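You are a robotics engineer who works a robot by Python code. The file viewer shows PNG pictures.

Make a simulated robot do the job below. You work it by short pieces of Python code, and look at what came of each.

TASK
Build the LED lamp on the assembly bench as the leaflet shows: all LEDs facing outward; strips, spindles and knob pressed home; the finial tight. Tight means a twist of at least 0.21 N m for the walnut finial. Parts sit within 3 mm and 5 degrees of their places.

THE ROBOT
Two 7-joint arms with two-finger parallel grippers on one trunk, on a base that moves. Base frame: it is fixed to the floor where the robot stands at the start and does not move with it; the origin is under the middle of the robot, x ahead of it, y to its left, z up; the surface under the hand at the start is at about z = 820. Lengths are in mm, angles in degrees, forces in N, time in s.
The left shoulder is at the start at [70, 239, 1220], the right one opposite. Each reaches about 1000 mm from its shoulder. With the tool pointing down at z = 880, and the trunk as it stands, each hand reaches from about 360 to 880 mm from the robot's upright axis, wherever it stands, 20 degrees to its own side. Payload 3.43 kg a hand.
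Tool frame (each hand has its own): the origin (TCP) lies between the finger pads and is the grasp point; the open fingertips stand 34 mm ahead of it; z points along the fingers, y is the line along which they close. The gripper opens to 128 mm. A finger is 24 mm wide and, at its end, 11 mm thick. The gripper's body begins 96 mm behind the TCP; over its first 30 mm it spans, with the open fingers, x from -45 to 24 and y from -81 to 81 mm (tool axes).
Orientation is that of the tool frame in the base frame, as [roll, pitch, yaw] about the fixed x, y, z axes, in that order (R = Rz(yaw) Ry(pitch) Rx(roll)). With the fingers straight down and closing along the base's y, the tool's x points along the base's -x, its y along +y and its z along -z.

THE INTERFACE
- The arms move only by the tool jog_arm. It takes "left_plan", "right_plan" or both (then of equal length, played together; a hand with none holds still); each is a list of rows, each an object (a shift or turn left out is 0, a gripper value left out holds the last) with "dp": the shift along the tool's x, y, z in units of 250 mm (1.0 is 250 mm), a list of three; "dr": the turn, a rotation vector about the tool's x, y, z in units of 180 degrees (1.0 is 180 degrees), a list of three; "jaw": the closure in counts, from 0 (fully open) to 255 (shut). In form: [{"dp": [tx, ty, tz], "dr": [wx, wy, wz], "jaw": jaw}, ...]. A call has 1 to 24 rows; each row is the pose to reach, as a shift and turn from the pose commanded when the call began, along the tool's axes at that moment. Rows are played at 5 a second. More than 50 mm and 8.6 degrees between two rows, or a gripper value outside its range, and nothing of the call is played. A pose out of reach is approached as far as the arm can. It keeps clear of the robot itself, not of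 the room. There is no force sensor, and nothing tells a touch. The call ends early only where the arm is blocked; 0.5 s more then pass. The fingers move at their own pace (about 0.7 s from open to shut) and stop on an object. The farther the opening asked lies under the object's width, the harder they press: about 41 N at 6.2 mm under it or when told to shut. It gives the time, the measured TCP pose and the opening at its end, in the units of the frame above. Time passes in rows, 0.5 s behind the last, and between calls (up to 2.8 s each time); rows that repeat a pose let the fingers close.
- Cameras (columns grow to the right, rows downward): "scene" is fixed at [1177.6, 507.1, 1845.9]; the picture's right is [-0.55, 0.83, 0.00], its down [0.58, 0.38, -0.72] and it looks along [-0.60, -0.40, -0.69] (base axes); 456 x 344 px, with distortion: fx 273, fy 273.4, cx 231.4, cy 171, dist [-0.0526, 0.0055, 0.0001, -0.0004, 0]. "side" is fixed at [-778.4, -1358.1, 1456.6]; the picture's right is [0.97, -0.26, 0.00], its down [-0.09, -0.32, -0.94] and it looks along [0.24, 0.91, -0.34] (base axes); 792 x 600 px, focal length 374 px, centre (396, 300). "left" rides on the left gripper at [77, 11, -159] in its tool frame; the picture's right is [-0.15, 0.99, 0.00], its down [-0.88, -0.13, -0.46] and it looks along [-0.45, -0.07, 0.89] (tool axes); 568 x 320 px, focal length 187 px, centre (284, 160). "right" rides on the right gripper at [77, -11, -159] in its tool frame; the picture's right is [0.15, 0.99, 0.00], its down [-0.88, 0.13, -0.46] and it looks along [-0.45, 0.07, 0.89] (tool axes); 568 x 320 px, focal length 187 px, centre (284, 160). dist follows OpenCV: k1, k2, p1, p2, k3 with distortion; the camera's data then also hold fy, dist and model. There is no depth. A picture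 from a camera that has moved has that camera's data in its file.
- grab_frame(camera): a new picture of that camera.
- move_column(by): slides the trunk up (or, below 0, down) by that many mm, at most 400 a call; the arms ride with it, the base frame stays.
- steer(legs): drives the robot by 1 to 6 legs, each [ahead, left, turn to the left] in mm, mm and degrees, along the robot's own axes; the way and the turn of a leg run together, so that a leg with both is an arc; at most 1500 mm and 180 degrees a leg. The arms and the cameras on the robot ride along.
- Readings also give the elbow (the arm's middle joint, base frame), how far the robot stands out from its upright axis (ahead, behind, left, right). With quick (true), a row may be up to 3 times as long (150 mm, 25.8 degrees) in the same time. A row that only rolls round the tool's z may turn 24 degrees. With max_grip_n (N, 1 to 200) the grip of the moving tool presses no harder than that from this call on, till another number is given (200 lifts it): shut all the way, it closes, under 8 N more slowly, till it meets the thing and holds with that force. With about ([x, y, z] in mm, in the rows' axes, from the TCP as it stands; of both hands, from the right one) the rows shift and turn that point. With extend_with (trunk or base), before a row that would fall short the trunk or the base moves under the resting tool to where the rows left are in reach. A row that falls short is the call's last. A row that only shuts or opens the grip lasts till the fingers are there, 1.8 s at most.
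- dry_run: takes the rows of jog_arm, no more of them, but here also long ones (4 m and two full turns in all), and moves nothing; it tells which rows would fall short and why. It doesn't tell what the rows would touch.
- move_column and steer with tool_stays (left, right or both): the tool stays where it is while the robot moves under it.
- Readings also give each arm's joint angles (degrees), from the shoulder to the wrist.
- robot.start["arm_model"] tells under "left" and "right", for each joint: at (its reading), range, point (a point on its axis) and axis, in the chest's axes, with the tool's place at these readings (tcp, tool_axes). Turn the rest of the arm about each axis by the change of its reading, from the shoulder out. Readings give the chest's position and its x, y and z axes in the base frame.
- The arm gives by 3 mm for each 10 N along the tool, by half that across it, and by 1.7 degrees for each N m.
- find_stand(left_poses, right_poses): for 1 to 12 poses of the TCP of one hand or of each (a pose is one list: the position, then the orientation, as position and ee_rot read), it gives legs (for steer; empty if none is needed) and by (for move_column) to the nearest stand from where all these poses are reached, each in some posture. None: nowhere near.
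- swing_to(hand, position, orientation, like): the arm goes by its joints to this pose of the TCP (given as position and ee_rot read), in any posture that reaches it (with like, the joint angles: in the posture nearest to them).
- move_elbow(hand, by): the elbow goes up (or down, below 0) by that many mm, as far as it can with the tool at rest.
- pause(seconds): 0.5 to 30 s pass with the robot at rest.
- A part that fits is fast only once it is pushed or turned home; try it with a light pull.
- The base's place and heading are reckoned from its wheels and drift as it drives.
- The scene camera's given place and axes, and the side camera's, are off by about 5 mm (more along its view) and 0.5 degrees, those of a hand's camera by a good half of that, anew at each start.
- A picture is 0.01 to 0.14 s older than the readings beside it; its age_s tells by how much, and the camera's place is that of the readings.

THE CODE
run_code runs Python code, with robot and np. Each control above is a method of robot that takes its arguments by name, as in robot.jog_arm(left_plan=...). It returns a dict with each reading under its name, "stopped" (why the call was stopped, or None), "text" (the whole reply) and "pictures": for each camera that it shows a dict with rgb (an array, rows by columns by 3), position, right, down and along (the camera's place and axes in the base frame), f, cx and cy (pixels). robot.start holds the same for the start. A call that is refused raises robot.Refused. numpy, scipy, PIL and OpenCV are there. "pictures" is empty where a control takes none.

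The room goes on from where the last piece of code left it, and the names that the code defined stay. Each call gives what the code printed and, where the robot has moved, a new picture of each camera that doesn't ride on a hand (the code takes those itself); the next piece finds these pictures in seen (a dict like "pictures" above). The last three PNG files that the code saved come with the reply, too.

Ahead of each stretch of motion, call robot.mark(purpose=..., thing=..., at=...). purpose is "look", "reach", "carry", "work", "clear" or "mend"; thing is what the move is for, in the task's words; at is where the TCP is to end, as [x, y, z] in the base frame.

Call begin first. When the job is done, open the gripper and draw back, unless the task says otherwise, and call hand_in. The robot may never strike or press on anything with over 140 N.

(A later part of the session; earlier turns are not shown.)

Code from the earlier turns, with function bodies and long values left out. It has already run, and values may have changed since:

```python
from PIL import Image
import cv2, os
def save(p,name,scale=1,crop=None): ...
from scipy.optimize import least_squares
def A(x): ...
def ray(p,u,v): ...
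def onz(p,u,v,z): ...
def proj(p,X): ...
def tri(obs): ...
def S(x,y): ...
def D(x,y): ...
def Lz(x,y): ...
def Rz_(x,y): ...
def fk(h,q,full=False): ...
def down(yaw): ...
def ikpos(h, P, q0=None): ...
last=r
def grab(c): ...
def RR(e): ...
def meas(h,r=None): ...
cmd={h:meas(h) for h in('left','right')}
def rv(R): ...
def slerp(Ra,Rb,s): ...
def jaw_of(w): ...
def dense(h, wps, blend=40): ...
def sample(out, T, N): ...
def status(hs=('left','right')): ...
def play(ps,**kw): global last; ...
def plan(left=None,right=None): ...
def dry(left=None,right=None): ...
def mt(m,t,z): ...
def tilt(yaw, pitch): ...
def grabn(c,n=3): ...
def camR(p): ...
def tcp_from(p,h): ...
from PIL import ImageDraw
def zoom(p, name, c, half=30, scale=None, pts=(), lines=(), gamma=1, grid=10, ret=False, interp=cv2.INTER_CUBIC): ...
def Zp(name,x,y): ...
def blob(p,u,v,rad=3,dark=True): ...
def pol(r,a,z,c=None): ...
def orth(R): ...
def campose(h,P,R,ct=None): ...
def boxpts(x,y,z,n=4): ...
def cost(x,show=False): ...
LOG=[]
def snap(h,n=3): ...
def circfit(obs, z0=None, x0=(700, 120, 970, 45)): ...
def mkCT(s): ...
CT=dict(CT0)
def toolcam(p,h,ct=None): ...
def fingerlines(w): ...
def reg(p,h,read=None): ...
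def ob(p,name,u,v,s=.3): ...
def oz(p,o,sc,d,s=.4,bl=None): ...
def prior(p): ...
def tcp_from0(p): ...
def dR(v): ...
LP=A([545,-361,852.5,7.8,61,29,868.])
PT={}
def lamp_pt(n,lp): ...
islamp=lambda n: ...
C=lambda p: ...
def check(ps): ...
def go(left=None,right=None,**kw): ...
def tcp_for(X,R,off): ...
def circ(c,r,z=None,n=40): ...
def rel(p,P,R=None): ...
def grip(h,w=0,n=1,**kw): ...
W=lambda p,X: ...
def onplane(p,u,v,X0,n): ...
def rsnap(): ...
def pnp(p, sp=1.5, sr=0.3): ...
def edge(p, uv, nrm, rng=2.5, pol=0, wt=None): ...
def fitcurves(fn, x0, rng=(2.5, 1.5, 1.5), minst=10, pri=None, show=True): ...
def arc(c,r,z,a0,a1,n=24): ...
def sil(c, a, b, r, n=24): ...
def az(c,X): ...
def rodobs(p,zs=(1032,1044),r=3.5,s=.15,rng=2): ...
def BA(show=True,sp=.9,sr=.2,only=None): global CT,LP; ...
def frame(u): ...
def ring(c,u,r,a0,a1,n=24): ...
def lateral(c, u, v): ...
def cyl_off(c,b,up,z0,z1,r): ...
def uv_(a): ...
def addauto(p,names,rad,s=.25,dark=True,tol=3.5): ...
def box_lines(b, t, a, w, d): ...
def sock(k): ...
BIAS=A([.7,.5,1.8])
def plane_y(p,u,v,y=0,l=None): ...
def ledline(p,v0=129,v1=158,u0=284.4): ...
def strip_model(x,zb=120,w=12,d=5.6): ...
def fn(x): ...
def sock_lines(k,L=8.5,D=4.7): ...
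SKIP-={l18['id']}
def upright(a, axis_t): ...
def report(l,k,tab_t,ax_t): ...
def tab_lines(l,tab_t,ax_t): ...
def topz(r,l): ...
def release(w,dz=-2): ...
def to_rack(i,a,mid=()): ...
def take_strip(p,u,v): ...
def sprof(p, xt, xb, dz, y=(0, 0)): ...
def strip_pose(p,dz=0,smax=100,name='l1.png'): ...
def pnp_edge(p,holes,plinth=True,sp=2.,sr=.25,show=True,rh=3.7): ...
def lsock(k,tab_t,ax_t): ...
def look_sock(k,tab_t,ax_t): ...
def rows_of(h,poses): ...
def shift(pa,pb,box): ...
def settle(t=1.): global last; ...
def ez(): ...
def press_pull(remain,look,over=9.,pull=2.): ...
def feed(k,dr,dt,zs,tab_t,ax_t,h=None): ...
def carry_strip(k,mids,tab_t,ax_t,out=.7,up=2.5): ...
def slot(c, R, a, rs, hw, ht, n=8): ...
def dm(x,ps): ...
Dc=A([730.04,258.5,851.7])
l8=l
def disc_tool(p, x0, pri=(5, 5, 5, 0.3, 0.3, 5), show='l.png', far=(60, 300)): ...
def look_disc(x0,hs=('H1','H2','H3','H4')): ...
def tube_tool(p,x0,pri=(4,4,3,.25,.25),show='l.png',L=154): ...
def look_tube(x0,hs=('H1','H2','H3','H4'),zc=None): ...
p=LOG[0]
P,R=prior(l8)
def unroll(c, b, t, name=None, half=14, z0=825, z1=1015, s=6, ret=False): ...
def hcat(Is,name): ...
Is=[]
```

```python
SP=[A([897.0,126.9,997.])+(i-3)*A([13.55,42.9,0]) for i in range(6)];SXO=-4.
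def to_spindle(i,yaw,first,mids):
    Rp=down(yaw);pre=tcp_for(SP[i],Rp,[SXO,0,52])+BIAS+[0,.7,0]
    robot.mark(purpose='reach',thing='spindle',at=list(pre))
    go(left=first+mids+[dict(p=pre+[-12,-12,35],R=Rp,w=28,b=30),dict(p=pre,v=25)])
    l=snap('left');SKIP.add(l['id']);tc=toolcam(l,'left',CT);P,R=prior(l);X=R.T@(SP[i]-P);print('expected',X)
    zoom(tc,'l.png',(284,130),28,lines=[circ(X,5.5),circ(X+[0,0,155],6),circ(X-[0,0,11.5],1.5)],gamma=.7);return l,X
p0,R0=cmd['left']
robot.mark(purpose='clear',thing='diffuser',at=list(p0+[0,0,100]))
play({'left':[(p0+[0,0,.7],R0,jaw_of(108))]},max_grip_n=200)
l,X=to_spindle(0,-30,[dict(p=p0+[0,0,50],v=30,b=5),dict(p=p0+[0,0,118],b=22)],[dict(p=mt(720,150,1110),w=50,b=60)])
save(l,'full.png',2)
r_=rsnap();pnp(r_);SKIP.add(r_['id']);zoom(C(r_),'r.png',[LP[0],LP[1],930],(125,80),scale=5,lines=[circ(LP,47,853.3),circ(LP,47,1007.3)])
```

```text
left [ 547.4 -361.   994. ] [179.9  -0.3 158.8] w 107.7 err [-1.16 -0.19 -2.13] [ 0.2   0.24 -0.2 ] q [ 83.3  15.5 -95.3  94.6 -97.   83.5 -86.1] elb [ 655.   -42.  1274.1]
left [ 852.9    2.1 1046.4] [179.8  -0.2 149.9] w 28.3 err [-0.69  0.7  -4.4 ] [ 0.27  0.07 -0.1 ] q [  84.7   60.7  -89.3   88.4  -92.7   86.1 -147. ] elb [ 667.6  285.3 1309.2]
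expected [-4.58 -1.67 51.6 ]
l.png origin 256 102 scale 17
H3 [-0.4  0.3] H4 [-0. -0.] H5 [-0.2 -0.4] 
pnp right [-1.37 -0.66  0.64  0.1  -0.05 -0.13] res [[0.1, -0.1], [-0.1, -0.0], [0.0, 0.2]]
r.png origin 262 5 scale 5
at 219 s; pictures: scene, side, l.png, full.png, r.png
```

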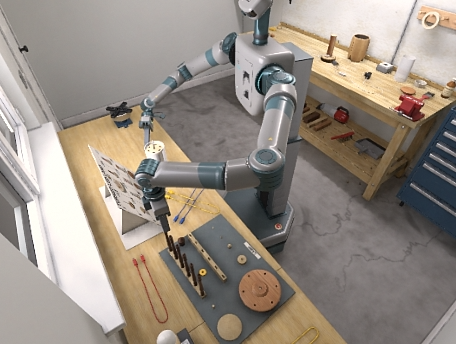

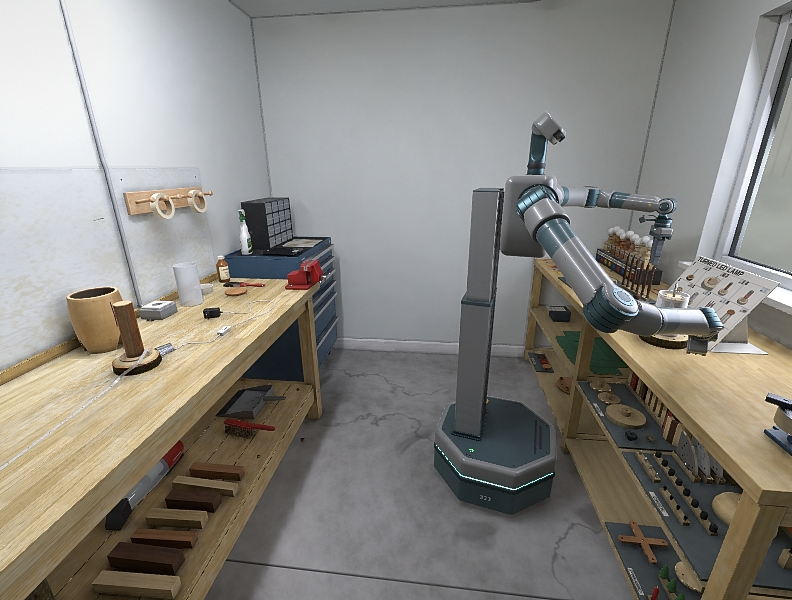

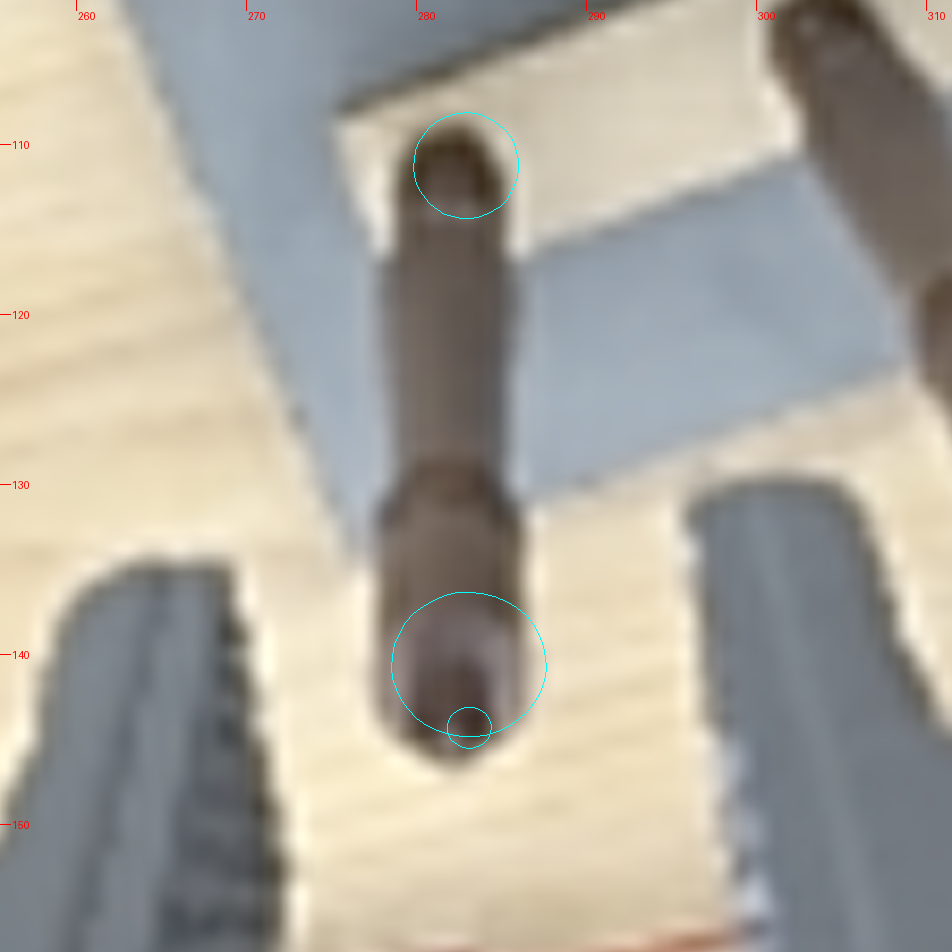

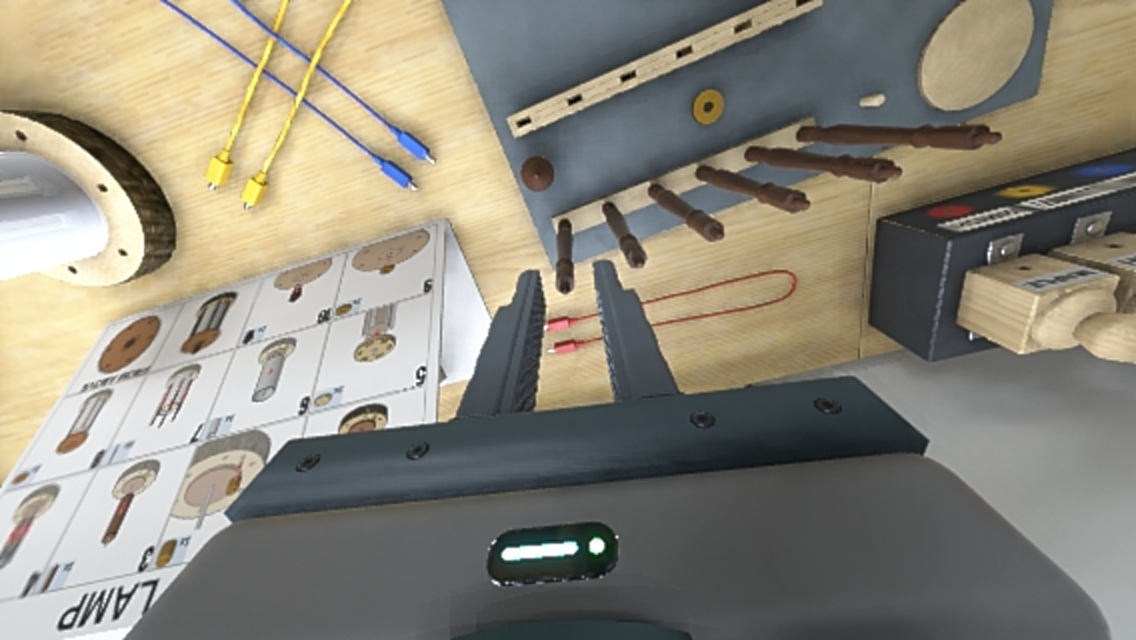

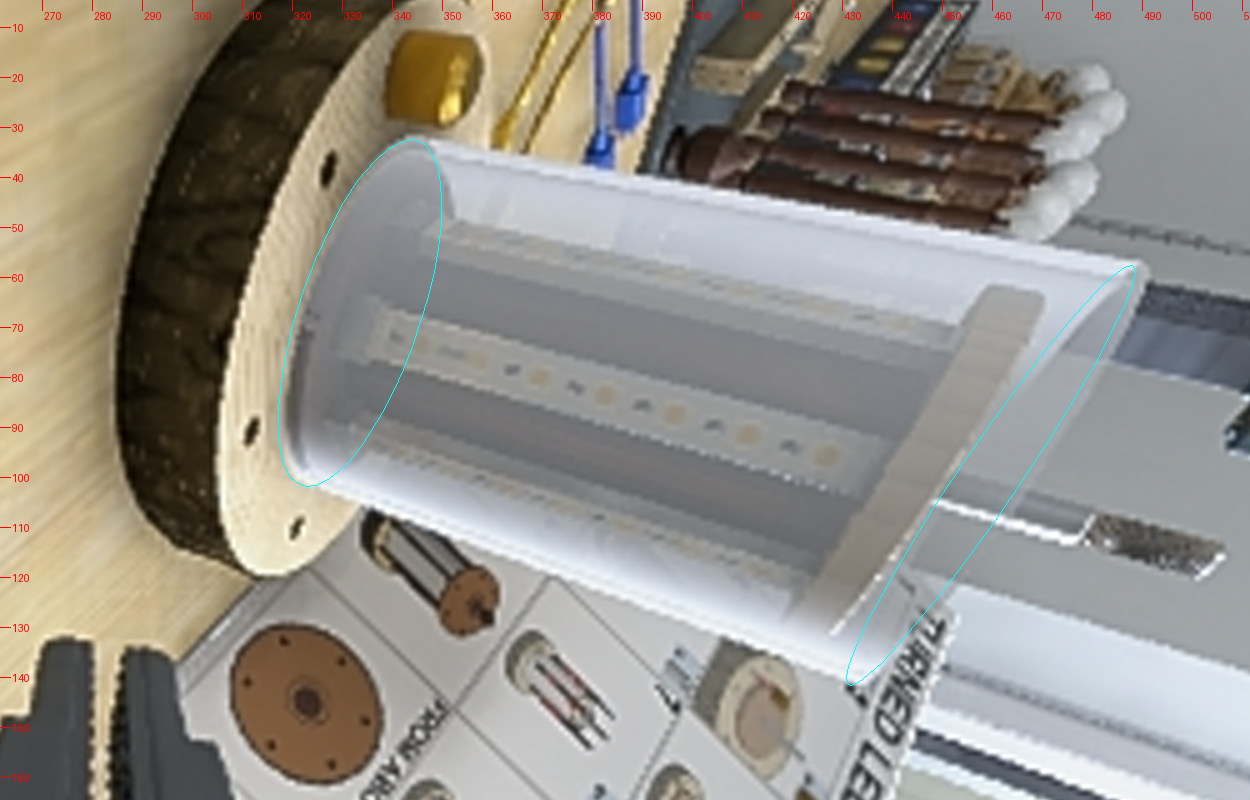

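```python
def sp_curves(c,t,f,parts):
    t,f=A(t),A(f);u=(f-t)/np.linalg.norm(f-t);v=c['position']-f;v-=u*(v@u);v/=np.linalg.norm(v);w=np.cross(u,v)
    def ar(p,r,a0,a1,n): a=np.radians(np.linspace(a0,a1,n));return p+r*(np.cos(a)[:,None]*v+np.sin(a)[:,None]*w)
    o=[]
    if 'f' in parts: o+=[ar(t+u*155,6,-85,85,21)]
    if 't' in parts: o+=[np.linspace(t+u*s0+w*g*r0,t+u*s1+w*g*r1,10) for g in(1,-1) for s0,r0,s1,r1 in[(70,5.45,105,6.65)]]
    if 'h' in parts: o+=[np.linspace(t+w*g*5.5,t+u*18+w*g*5.5,10) for g in(1,-1)]+[ar(t,5.5,95,135,5),ar(t,5.5,225,265,5)]
    if 'p' in parts: o+=[ar(t-u*10,2.5,130,230,7)]
    if 'r' in parts: o+=[ar(t,5.5,-60,60,12)]
    return o
def sp_hover(l,X):
    tc=toolcam(l,'left',CT);up=prior(l)[1].T@A([0,0,-1.])
    fn=lambda x:[(tc,s) for s in sp_curves(tc,[x[0],x[1],X[2]],A([x[0]+x[2],x[1]+x[3],X[2]])+up*155,'fthp')]
    x=fitcurves(fn,[X[0],X[1],0,0],rng=(2.5,1.5,1.2),pri=[4,4,1,1])
    zoom(tc,'l.png',(284,130),28,lines=[c[1] for c in fn(x)],gamma=.7);return A([x[0],x[1],X[2]])
def sp_grip(l,X):
    p0,R0=cmd['left'];Pg=p0+R0@(X-[SXO,0,-5])
    robot.mark(purpose='reach',thing='spindle',at=list(Pg))
    go(left=[dict(p=Pg+[0,0,40],v=20,b=5),dict(p=Pg,v=20,w=22)]);grip('left',0)
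    q=snap('left');SKIP.add(q['id']);return q
def sp_hand(q,t0,f0,name='l1.png',parts='ftr'):
    tc=toolcam(q,'left',CT)
    fn=lambda x:[(tc,s) for s in sp_curves(tc,[x[0],0,t0[2]],[x[1],x[2],t0[2]+155],parts)]
    x=fitcurves(fn,[t0[0],f0[0],f0[1]],rng=(1.8,1.2,1.),pri=[2,2,2],minst=6)
    if name: zoom(tc,name,(284,143),(18,32),scale=15,lines=[c[1] for c in fn(x)],gamma=.7)
    return A([x[0],0,t0[2]]),A([x[1],x[2],t0[2]+155])
X=sp_hover(l,X);print(X)
q=sp_grip(l,X);t_,f_=sp_hand(q,[SXO,0,-5],[SXO,0,150]);print(t_,f_)
```

```text
fit [-5.53 -3.17  0.17 -0.34] [(21, -0.01, 0.1), (10, -0.06, 0.11), (10, 0.22, 0.14), (10, -0.15, 0.02), (10, 0.11, 0.03), (5, 0.21, 0.11), (5, 0.21, 0.08), (7, -0.08, 0.06)]
l.png origin 256 102 scale 17
[-5.53 -3.17 51.6 ]
left [853.2  -3.5 993.5] [179.9  -0.3 149.8] w 21.9 err [-0.13 -1.39 -0.7 ] [ 0.24  0.21 -0.2 ] q [  79.8   59.2  -90.1   86.5  -94.9   81.1 -147.1] elb [ 668.5  280.2 1287.9]
left [853.   -3.4 993.3] [179.7  -0.4 149.9] w 10.9 err [-0.33 -1.29 -0.9 ] [ 0.46  0.2  -0.1 ] q [  79.8   59.2  -90.1   86.5  -94.9   81.1 -147.1] elb [ 668.5  280.2 1287.9]
fit [-3.64 -3.26  0.3 ] [(21, -0.01, 0.1), (10, 0.12, 0.51), (10, 0.24, 0.11), (12, 0.06, 0.78)]
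l1.png origin 266 111 scale 15
[-3.64  0.   -5.  ] [ -3.26   0.3  150.  ]
at 221 s; pictures: scene, side, l.png, l1.png
```

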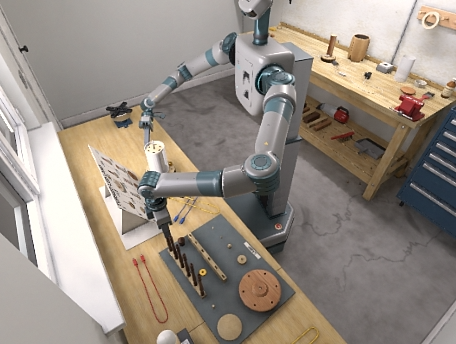

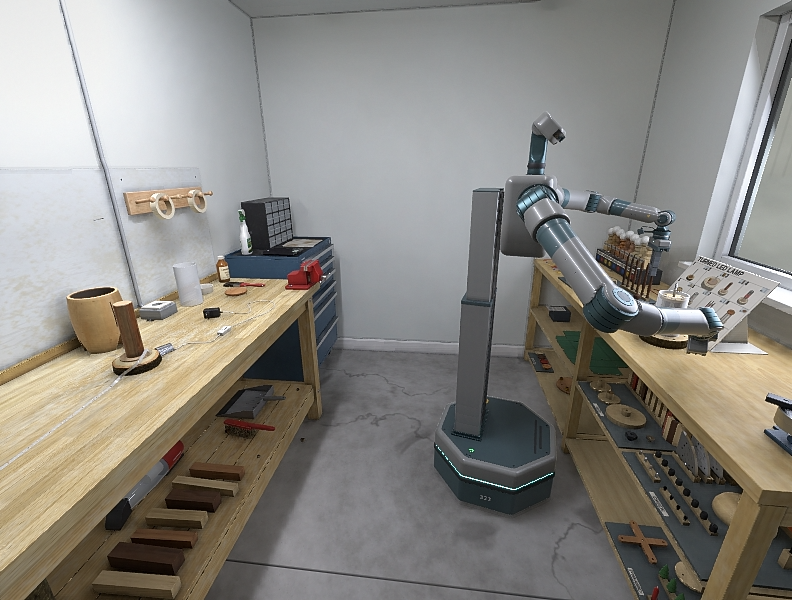

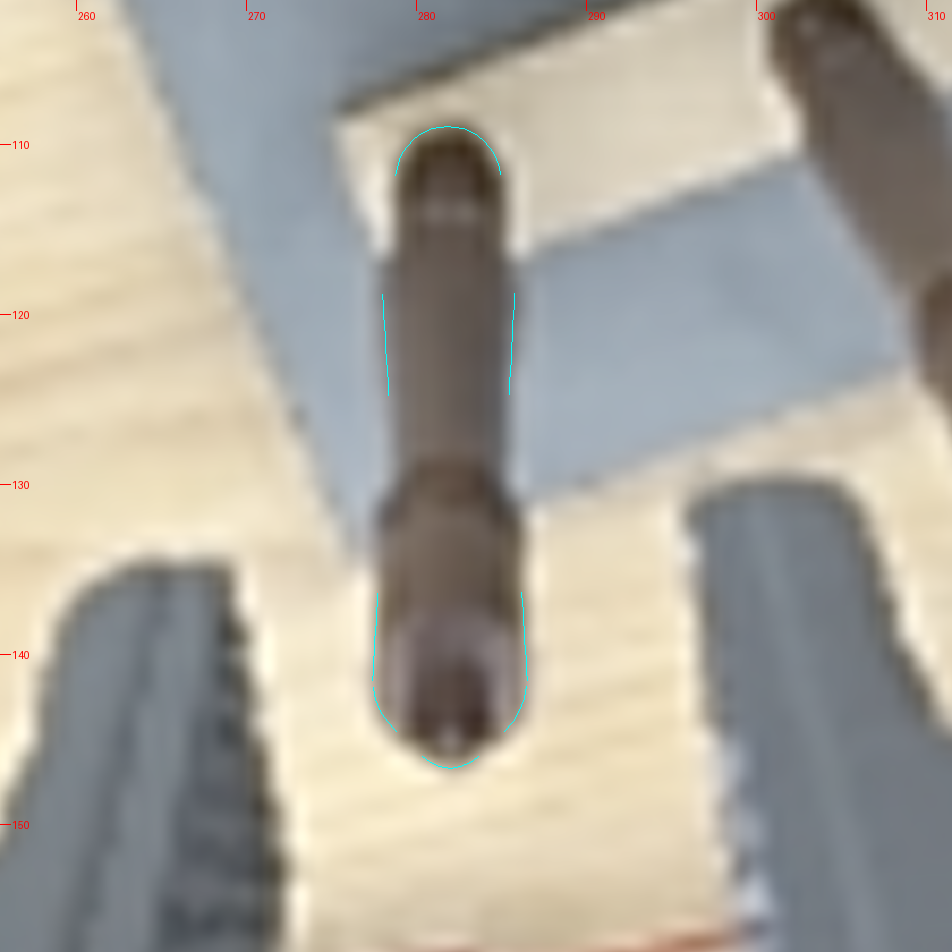

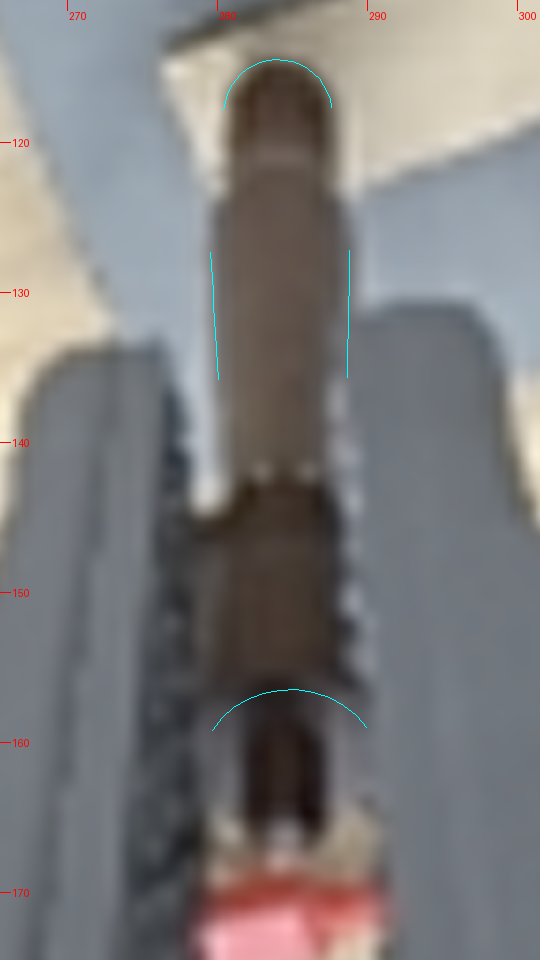

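```python
def hole(k): return lamp_pt('H%d'%(k%6),LP),LP[3]+60*k
def sp_top(q,t_):
    return t_
def carry_sp(k,yaw,mids,t_,f_,H=38):
    Hx,a=hole(k);Rt=upright(yaw+180,f_-t_);p0=cmd['left'][0]
    Pt=tcp_for(Hx+[0,0,H],Rt,f_)+BIAS-A([.4,.4,0])
    robot.mark(purpose='carry',thing='spindle',at=list(Pt-[0,0,H]))
    go(left=[dict(p=p0+[0,0,22],v=14,b=5),dict(p=p0+[-2,-2,66],b=22)]+mids+[dict(p=Pt+uv_(a)*22+[0,0,16],R=Rt,b=14),dict(p=Pt,v=12)])
    settle()
def look_sp(k,t_,f_,hs,target=True,fit=True):
    Hx,a=hole(k);l=snap('left');SKIP.add(l['id'])
    if fit: t2,f_=sp_hand(l,t_,f_,None,parts='f')
    addauto(l,['H%d'%j for j in hs],3,.2,tol=2.5);pnp(l)
    u=(f_-t_)/155;d=W(l,f_+u*12)-Hx;ax=-l['T'][1]@u
    print('foot',f_,'tip-hole radial %.2f tangential %.2f z %.2f | lean out %.2f side %.2f'%(d@uv_(a),d@uv_(a+90),d[2],np.degrees(ax@uv_(a)),np.degrees(ax@uv_(a+90))))
    zoom(C(l),'l.png',(284,128),(50,36),scale=10,lines=[circ(lamp_pt('H%d'%j,LP),3.6) for j in range(6)]+[circ(W(l,f_),6)])
    return l,d,f_
tc=toolcam(q,'left',CT);print(onplane(tc,284.6,166.0,[0,0,-16.5],A([0,0,1.])))
t_=A([-3.9,0,-5.])
carry_sp(1,-98,[dict(p=mt(715,200,1068),R=down(-55),b=60)],t_,f_)
l,d,f_=look_sp(1,t_,f_,[0,1,2])
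```

```text
[ -1.72  -0.08 -16.5 ]
left [ 571.2 -303.1 1039.7] [-179.9    0.    81.9] w 10.9 err [-1.62 -1.61 -3.36] [ 0.23 -0.05 -0.1 ] q [  84.4   24.2  -90.9  103.8  -95.9   88.  -163.1] elb [ 680.4   21.7 1295.1]
left [ 571.4 -303.  1039.7] [-179.9    0.    81.9] w 10.9 err [-1.42 -1.51 -3.36] [ 0.23 -0.05 -0.1 ] q [  84.4   24.2  -90.9  103.8  -95.9   88.1 -163.1] elb [ 680.4   21.7 1295.1]
fit [-3.92 -3.72 -0.07] [(21, 0.04, 0.13)]
H0 [ 0.1 -0.3] H1 [-0.1  0.9] H2 [0.1 0.3] 
pnp left [ 0.1   0.56  0.5  -0.01 -0.05 -0.31] res [[-0.1, 0.4], [0.1, -0.6], [-0.0, 0.1]]
foot [ -3.72  -0.07 150.  ] tip-hole radial -0.39 tangential 0.58 z 26.90 | lean out -0.01 side -0.07
l.png origin 234 92 scale 10
at 226 s; pictures: scene, side, l.png
```

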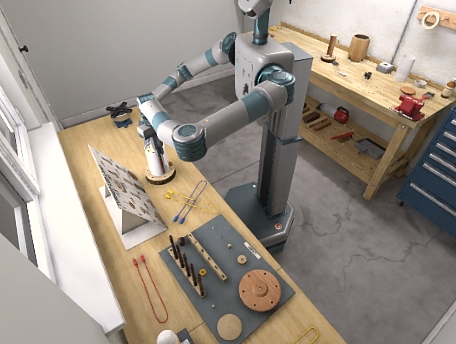

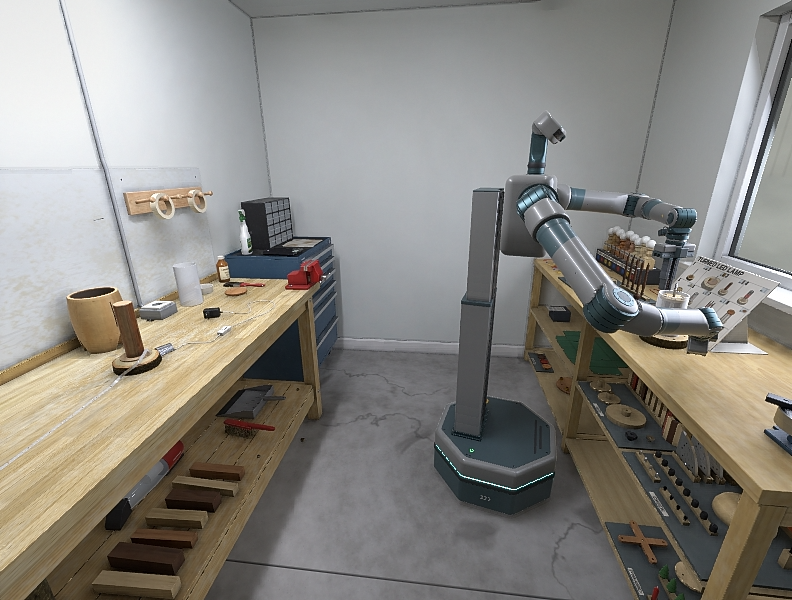

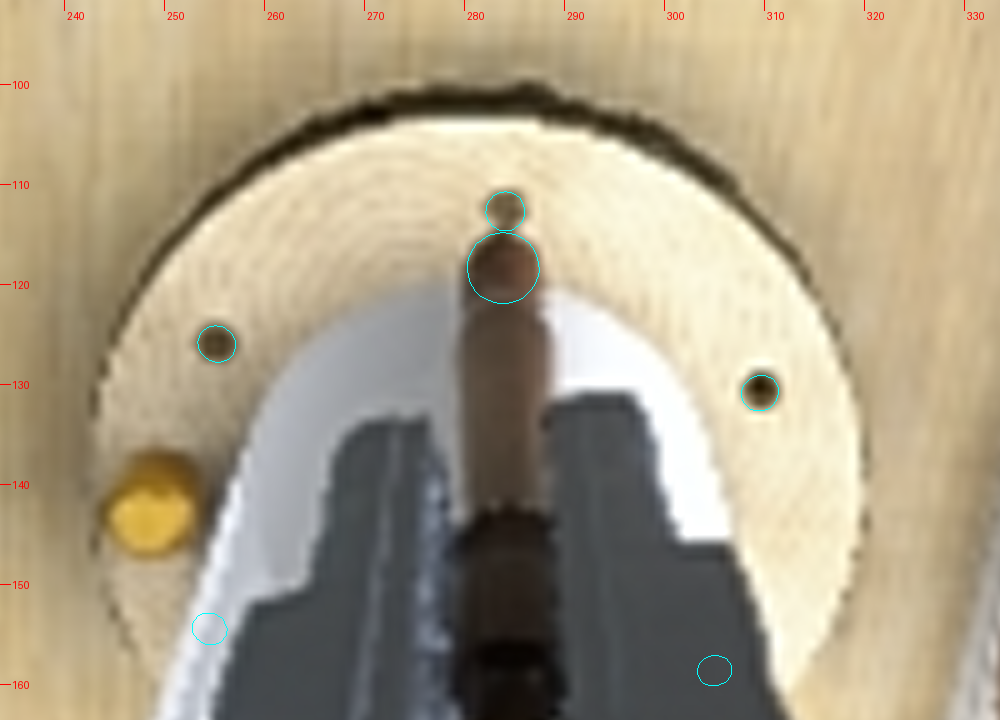

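```python
def pnp_arcs(p,arcs,sp=1.5,sr=.25):
    P0,R0=prior(p);P,R=p['T'] if 'T' in p else (P0,R0)
    def fn(x):
        c=dict(campose(p['h'],P0+x[:3],dR(x[3:6])@R0,CT),rgb=p['rgb'])
        return c,[arc(cn,x[6] if r is None else r,cn[2],a0,a1,int(abs(a1-a0)/15)+1) for cn,r,a0,a1 in arcs]
    x=np.r_[P-P0,np.degrees(rv(R@R0.T)),3.5]
    for r_ in(1.5,1.2,1.):
        c,Xs=fn(x);D=[]
        for (cn,*_),X in zip(arcs,Xs):
            uv=proj(c,X);n=uv-proj(c,cn);n/=np.linalg.norm(n,axis=1)[:,None];o,st=edge(c,uv,n,r_,1);D.append((uv+o[:,None]*n,n,np.clip(st/np.median(st),0,1)**3*(st>.6*np.median(st))))
        def f(y):
            c,Xs=fn(y);return np.r_[np.concatenate([((proj(c,X)-q)*n).sum(1)*w/.35 for X,(q,n,w) in zip(Xs,D)]),y[:3]/sp,y[3:6]/sr,(y[6]-3.5)/.15]
        o=least_squares(f,x,loss='soft_l1');x=o.x
    p['T']=(P0+x[:3],dR(x[3:6])@R0);p['c']=dict(campose(p['h'],*p['T'],CT),rgb=p['rgb']);print('pnp_arcs',x,'rms',round(float(np.std(o.fun[:-7])*.35),2))
def look_sp(k,t_,f_,hs,target=True,fit=True,l=None):
    Hx,a=hole(k)
    if l is None: l=snap('left');SKIP.add(l['id'])
    if fit: t2,f_=sp_hand(l,t_,f_,None,parts='f')
    ac=az(campose('left',*prior(l),CT),Hx)
    arcs=[(hole(j)[0],None,0,345) for j in hs]+([(Hx,None,ac-105,ac+105)] if target else [])
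    if arcs: pnp_arcs(l,arcs)
    else: l['T']=prior(l);l['c']=dict(campose('left',*l['T'],CT),rgb=l['rgb'])
    u=(f_-t_)/155;d=W(l,f_+u*12)-Hx;ax=-l['T'][1]@u
    print('foot',f_,'tip-hole radial %.2f tangential %.2f z %.2f | lean out %.2f side %.2f'%(d@uv_(a),d@uv_(a+90),d[2],np.degrees(ax@uv_(a)),np.degrees(ax@uv_(a+90))))
    zoom(C(l),'l.png',(284,128),(50,36),scale=10,lines=[circ(lamp_pt('H%d'%j,LP),3.6) for j in range(6)]+[circ(W(l,f_),6)])
    return l,d,f_
l,d,f_=look_sp(1,t_,f_,[0,2],l=l)
p0,R0=cmd['left'];dd=A([-d[0],-d[1],0]);zoff=p0[2]-d[2]
robot.mark(purpose='work',thing='spindle',at=list(p0-[0,0,d[2]+12]))
go(left=[dict(p=p0+dd+[0,0,-d[2]+5],v=9,b=0),dict(p=p0+dd+[0,0,-d[2]-4.5],v=2.5)])
l,d,f_=look_sp(1,t_,f_,[0,2],target=False)
```

```text
fit [-3.92 -3.73 -0.08] [(21, 0.04, 0.13)]
pnp_arcs [-0.18 -0.08 -0.2  -0.03 -0.06 -0.31  3.53] rms 0.08
foot [ -3.73  -0.08 150.  ] tip-hole radial -1.13 tangential 0.54 z 26.20 | lean out 0.00 side -0.05
l.png origin 234 92 scale 10
left [ 572.9 -301.2 1011.6] [-179.6   -0.1   81.8] w 10.9 err [-0.84 -0.56 -0.76] [ 0.37  0.24 -0.2 ] q [  82.    24.3  -92.2  102.8  -98.3   86.2 -163.9] elb [ 677.9   18.9 1273. ]
fit [-3.91 -3.57 -0.1 ] [(21, 0.0, 0.1)]
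pnp_arcs [-0.12 -0.38 -0.28 -0.05 -0.06 -0.32  3.47] rms 0.07
foot [ -3.57  -0.1  150.  ] tip-hole radial 0.72 tangential 0.03 z -3.64 | lean out -0.05 side -0.24
l.png origin 234 92 scale 10
at 228 s; pictures: scene, side, l.png
```

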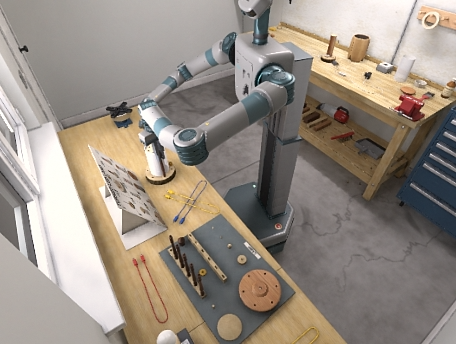

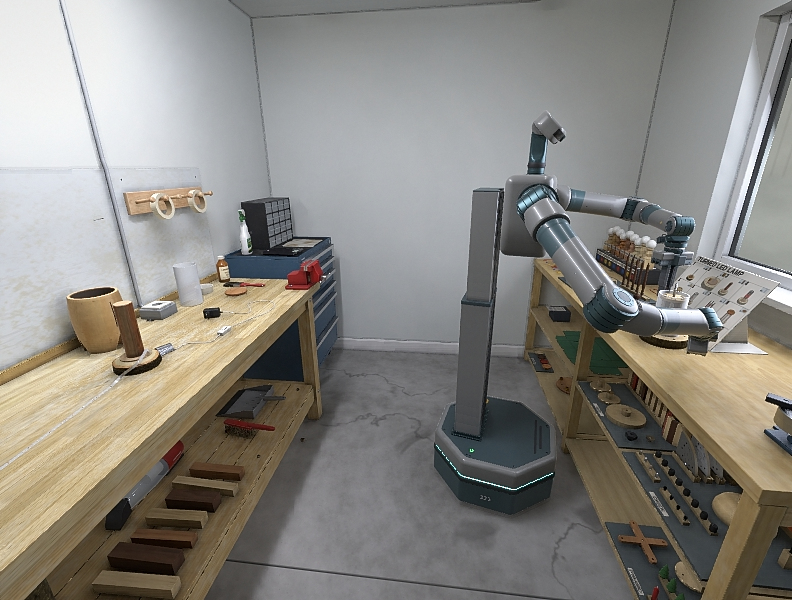

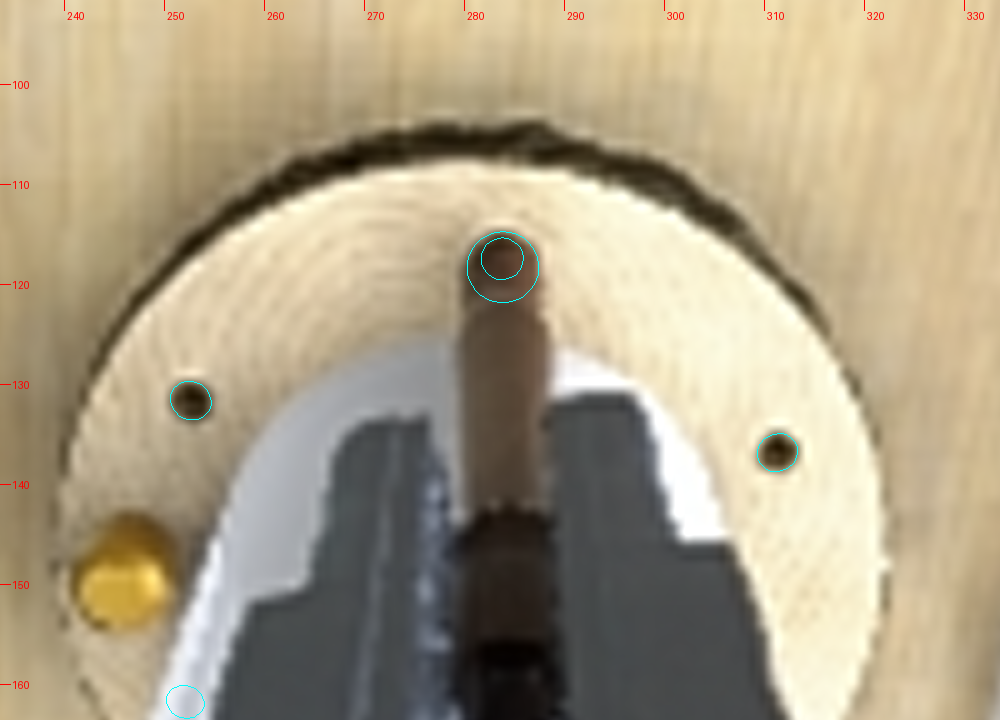

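```python
Hx,a=hole(1);p0,R0=cmd['left'];p1=p0-uv_(a)*.4
play({'left':[(p1-[0,0,dz],R0,255) for dz in(1.5,3.5,5.5,7.5)]})
l,d,f_=look_sp(1,t_,f_,[0,2],target=False)
```

```text
left [ 573.2 -302.1 1003.5] [-179.9   -0.4   81.8] w 10.9 err [-0.39 -1.09 -1.36] [ 0.63 -0.1  -0.2 ] q [  81.5   24.1  -92.6  102.5  -98.9   85.9 -164. ] elb [ 678.8   19.1 1271. ]
fit [-3.89 -3.44  0.03] [(21, 0.0, 0.07)]
pnp_arcs [-0.27  0.09 -0.18 -0.02 -0.06 -0.38  3.47] rms 0.11
foot [ -3.44   0.03 150.  ] tip-hole radial 0.57 tangential -0.13 z -10.75 | lean out -0.28 side -0.11
l.png origin 234 92 scale 10
at 229 s; pictures: scene, side, l.png
```

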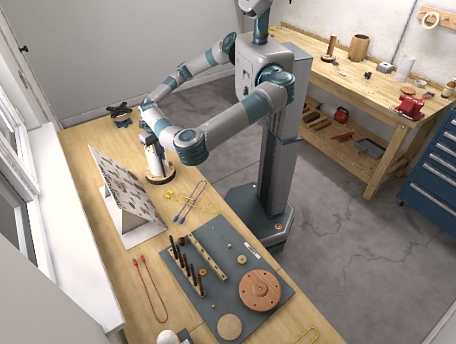

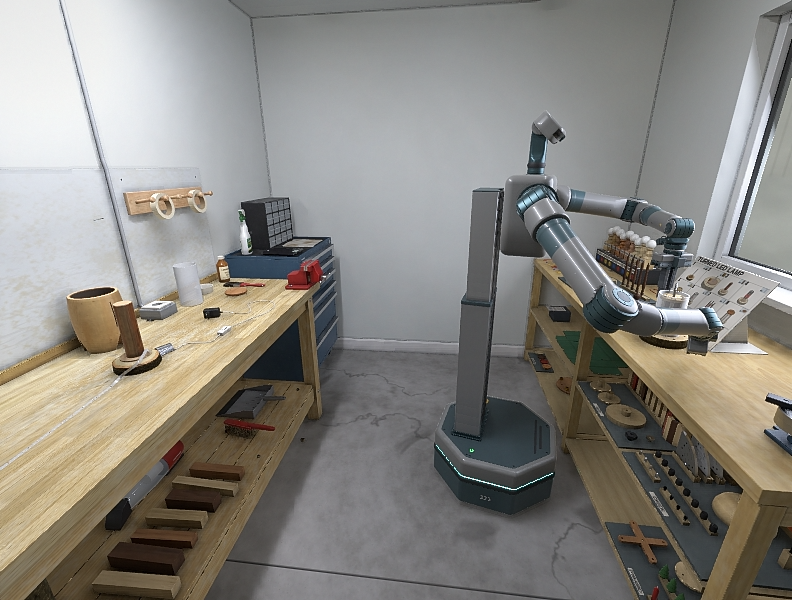

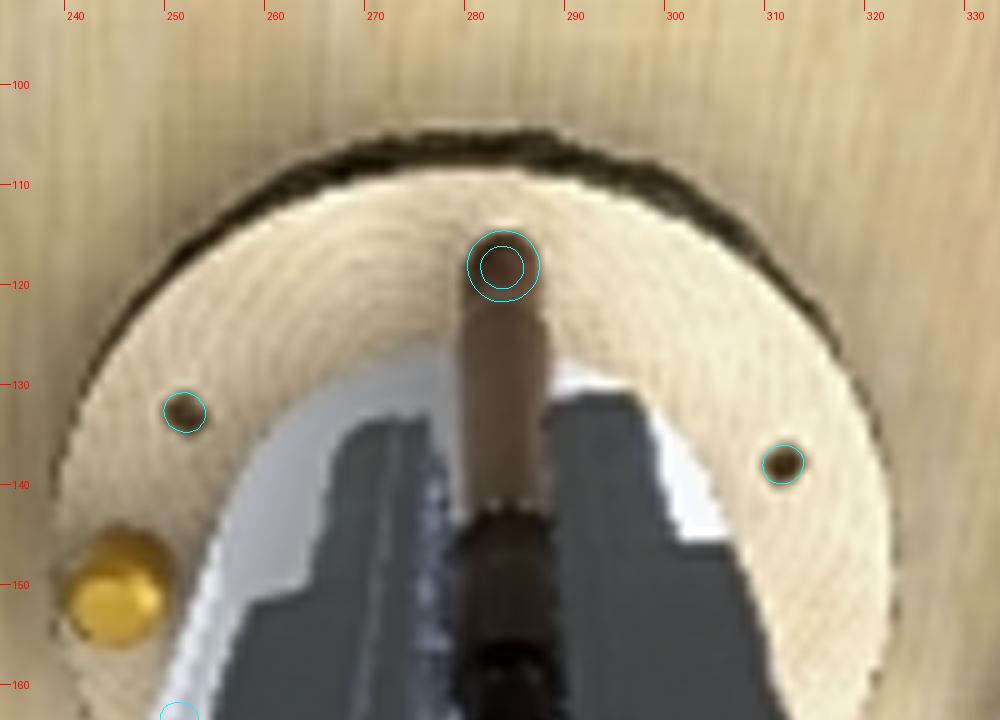

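```python
p0,R0=cmd['left'];print(zoff-12,p0[2])
play({'left':[(p0-[0,0,dz],R0,255) for dz in(2,4,6,8,10)]});z1=last['left_position'][2]
l,d,f_=look_sp(1,t_,f_,[0,2],target=False);lp_=l
```

```text
1004.8553471705856 1004.8553471705856
left [ 573.1 -302.2 1003.4] [-179.9   -0.3   81.8] w 10.9 err [-0.49 -1.19  8.54] [ 0.53 -0.09 -0.2 ] q [  81.4   24.   -92.6  102.1  -99.    85.8 -164.3] elb [ 676.5   20.5 1270.6]
fit [-3.93 -3.22 -0.21] [(21, 0.06, 0.14)]
pnp_arcs [-0.3   0.01  2.81 -0.05 -0.05 -0.29  3.54] rms 0.1
foot [ -3.22  -0.21 150.  ] tip-hole radial 0.35 tangential 0.09 z -11.15 | lean out -0.26 side -0.18
l.png origin 234 92 scale 10
at 230 s; pictures: scene, side, l.png
```

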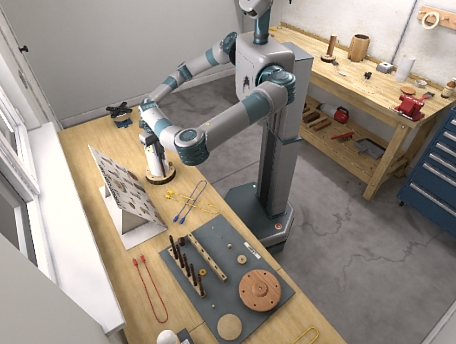

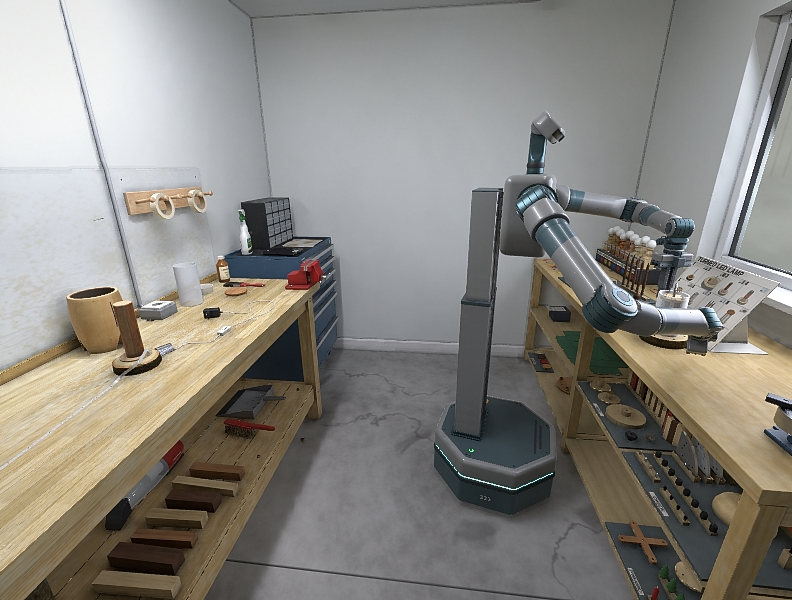

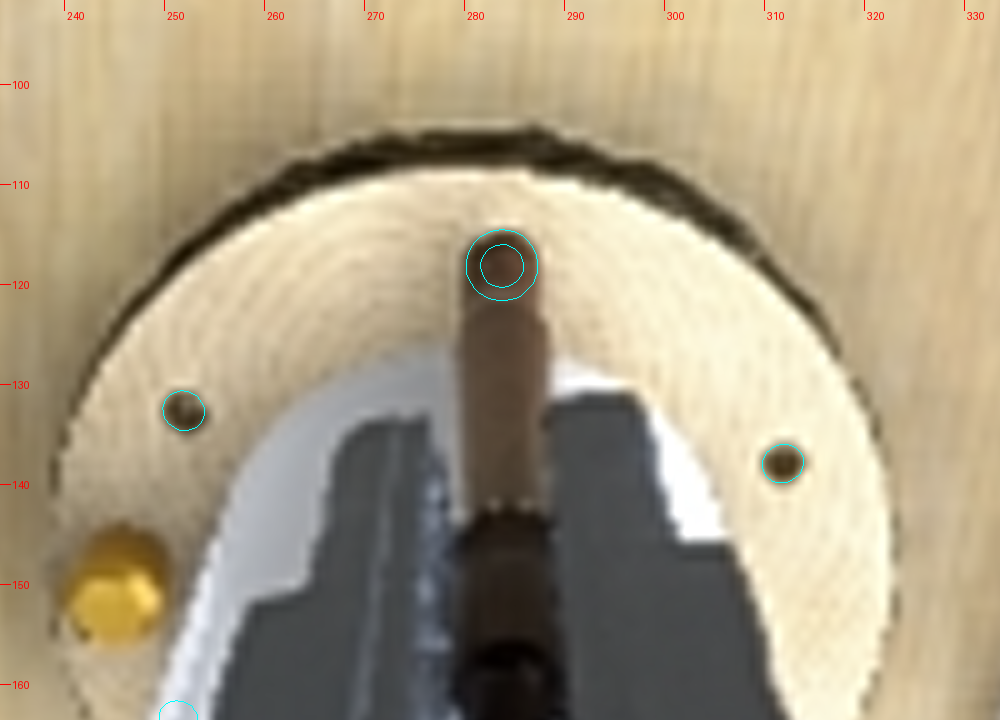

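```python
p0,R0=cmd['left'];U=zoff-11.15+2.3-p0[2];print(U)
play({'left':[(p0+[0,0,dz],R0,255) for dz in(U*.5,U*.85,U)]});print('rose',last['left_position'][2]-z1)
l,d,f_=look_sp(1,t_,f_,[0,2],target=False)
r_=rsnap();pnp(r_);SKIP.add(r_['id']);Hx,a=hole(1)
zoom(C(r_),'r.png',Hx+[0,0,85],(80,40),scale=8,lines=[circ(Hx,6),circ(Hx+[0,0,155],5.5)])
print(shift(lp_,l,(240,103,322,130)))
```

```text
13.149999999999977
left [ 573.2 -302.2 1003.4] [-179.9   -0.1   81.8] w 10.9 err [-0.39 -1.19 -4.61] [ 0.33 -0.06 -0.2 ] q [  81.5   24.1  -92.5  102.6  -99.    85.8 -163.9] elb [ 676.1   19.2 1275. ]
rose 0.0
fit [-3.92 -3.02 -0.29] [(21, 0.02, 0.1)]
pnp_arcs [-0.54 -0.74 -1.08 -0.06 -0.04 -0.36  3.51] rms 0.07
foot [ -3.02  -0.29 150.  ] tip-hole radial 0.41 tangential 0.13 z -10.67 | lean out -0.24 side -0.23
l.png origin 234 92 scale 10
H3 [0.1 0.4] H4 [-0.   0.4] H5 [ 0.1 -0.2] 
pnp right [-1.    0.13  0.13 -0.06 -0.06 -0.19] res [[-0.1, -0.0], [0.1, -0.2], [-0.1, 0.2]]
r.png origin 329 25 scale 8
[-0.06 -0.19  0.99]
at 231 s; pictures: scene, side, l.png, r.png
```

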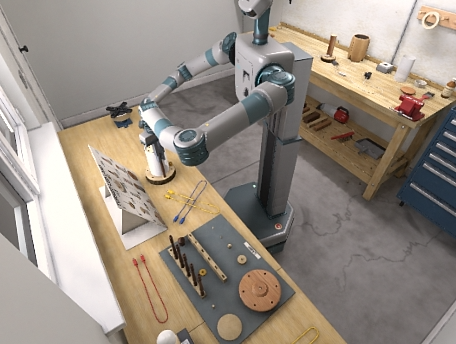

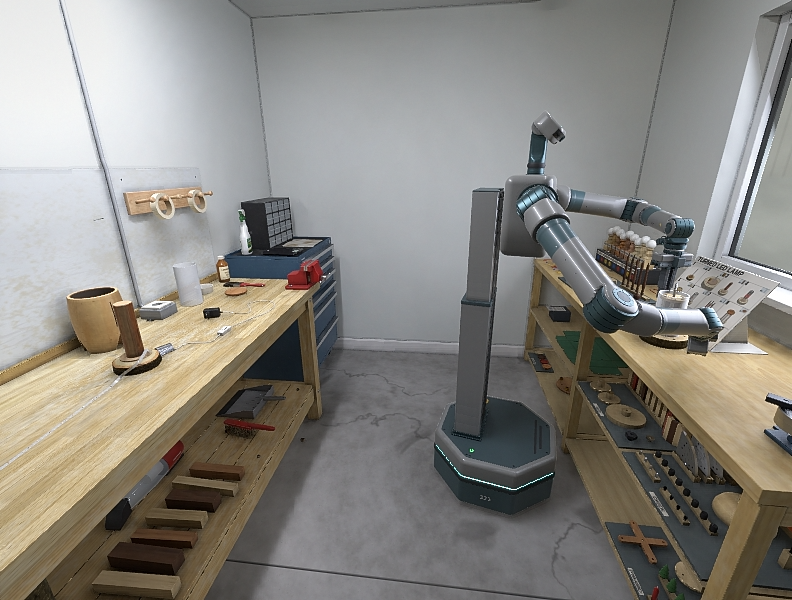

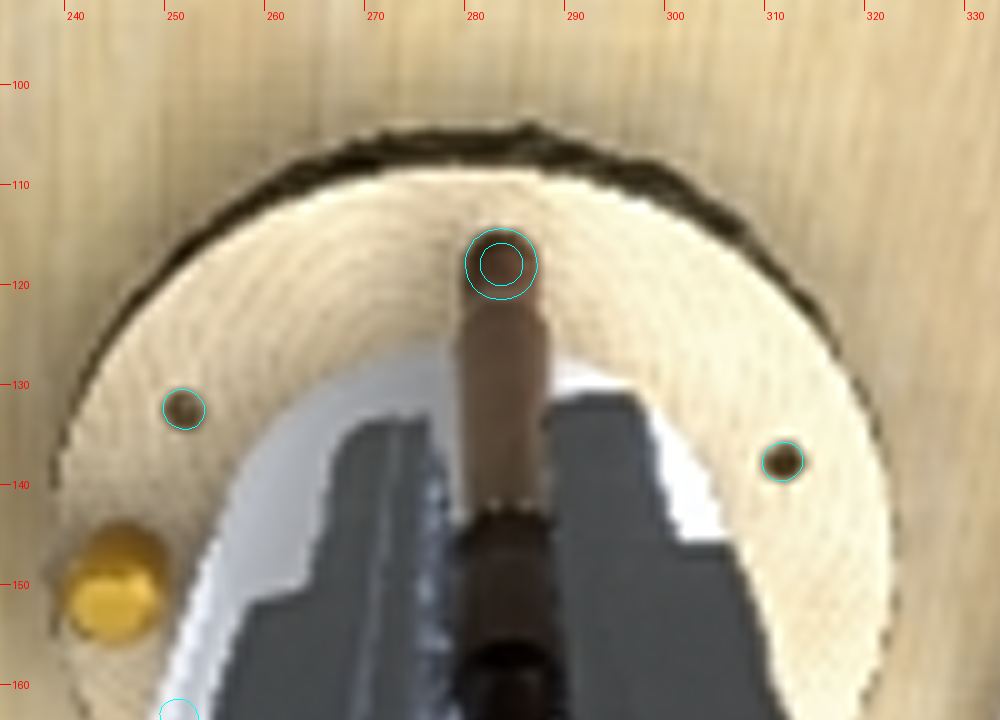

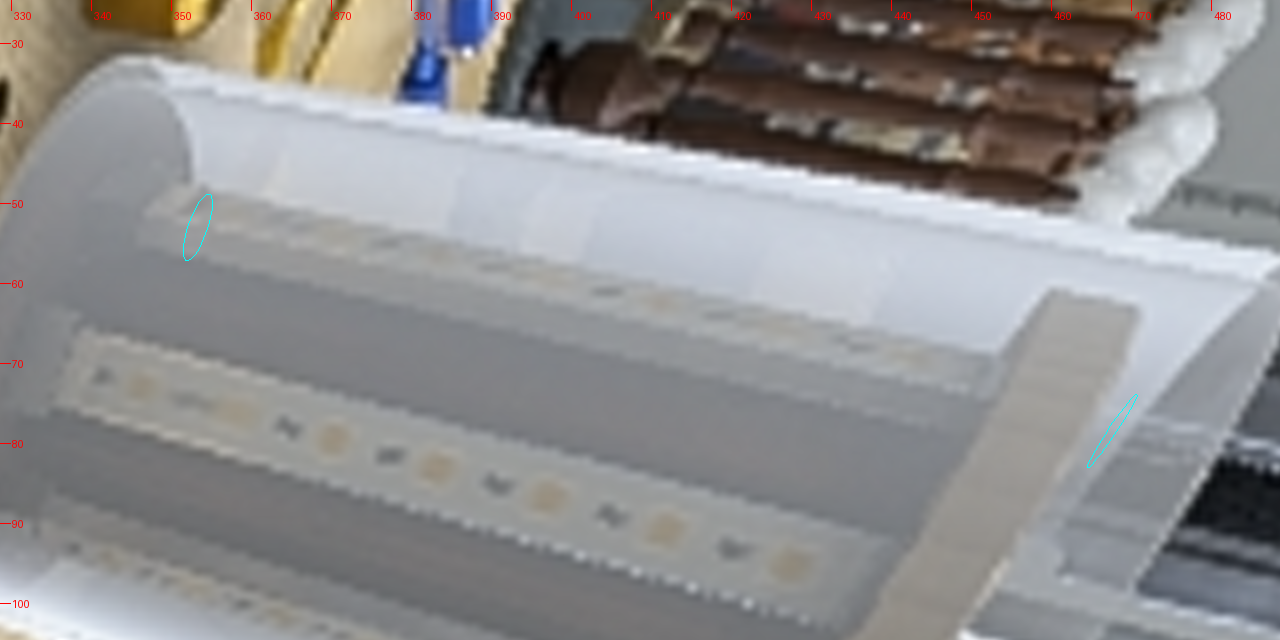

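```python
def leave_sp(a):
    p0=cmd['left'][0]
    robot.mark(purpose='clear',thing='spindle',at=list(p0+[0,0,70]))
    release(20)
    return [dict(p=p0+uv_(a)*2+[0,0,25],v=25,b=8),dict(p=p0+uv_(a)*5+[0,0,92],b=25)]
def fetch(i,yaw,a,mids):
    l,X=to_spindle(i,yaw,leave_sp(a),mids);X=sp_hover(l,X);print('top in tool',X);return l,X
l,X=fetch(1,-25,68,[dict(p=mt(735,200,1100),R=down(-40),b=60)])
```

```text
left [ 572.1 -301.1 1003.6] [-179.9   -0.2   81.8] w 20.0 err [-1.49 -0.09 -2.41] [ 0.43 -0.07 -0.2 ] q [  81.5   24.2  -92.6  102.6  -99.    85.8 -164. ] elb [ 676.1   19.2 1275. ]
left [ 866.1   42.6 1049. ] [179.6   0.  154.9] w 27.9 err [-0.87 -1.39 -1.8 ] [ 0.36 -0.17 -0.1 ] q [  84.7   64.3  -89.3   87.2  -92.4   85.8 -146.8] elb [ 655.5  312.7 1310.8]
expected [-4.05 -0.75 52.98]
l.png origin 256 102 scale 17
fit [-4.55 -2.16  0.31 -0.08] [(21, 0.04, 0.09), (10, -0.2, 0.04), (10, 0.14, 0.05), (10, -0.29, 0.05), (10, 0.44, 0.24), (5, 0.24, 0.12), (5, 0.16, 0.06), (7, -0.01, 0.06)]
l.png origin 256 102 scale 17
top in tool [-4.55 -2.16 52.98]
at 237 s; pictures: scene, side, l.png
```

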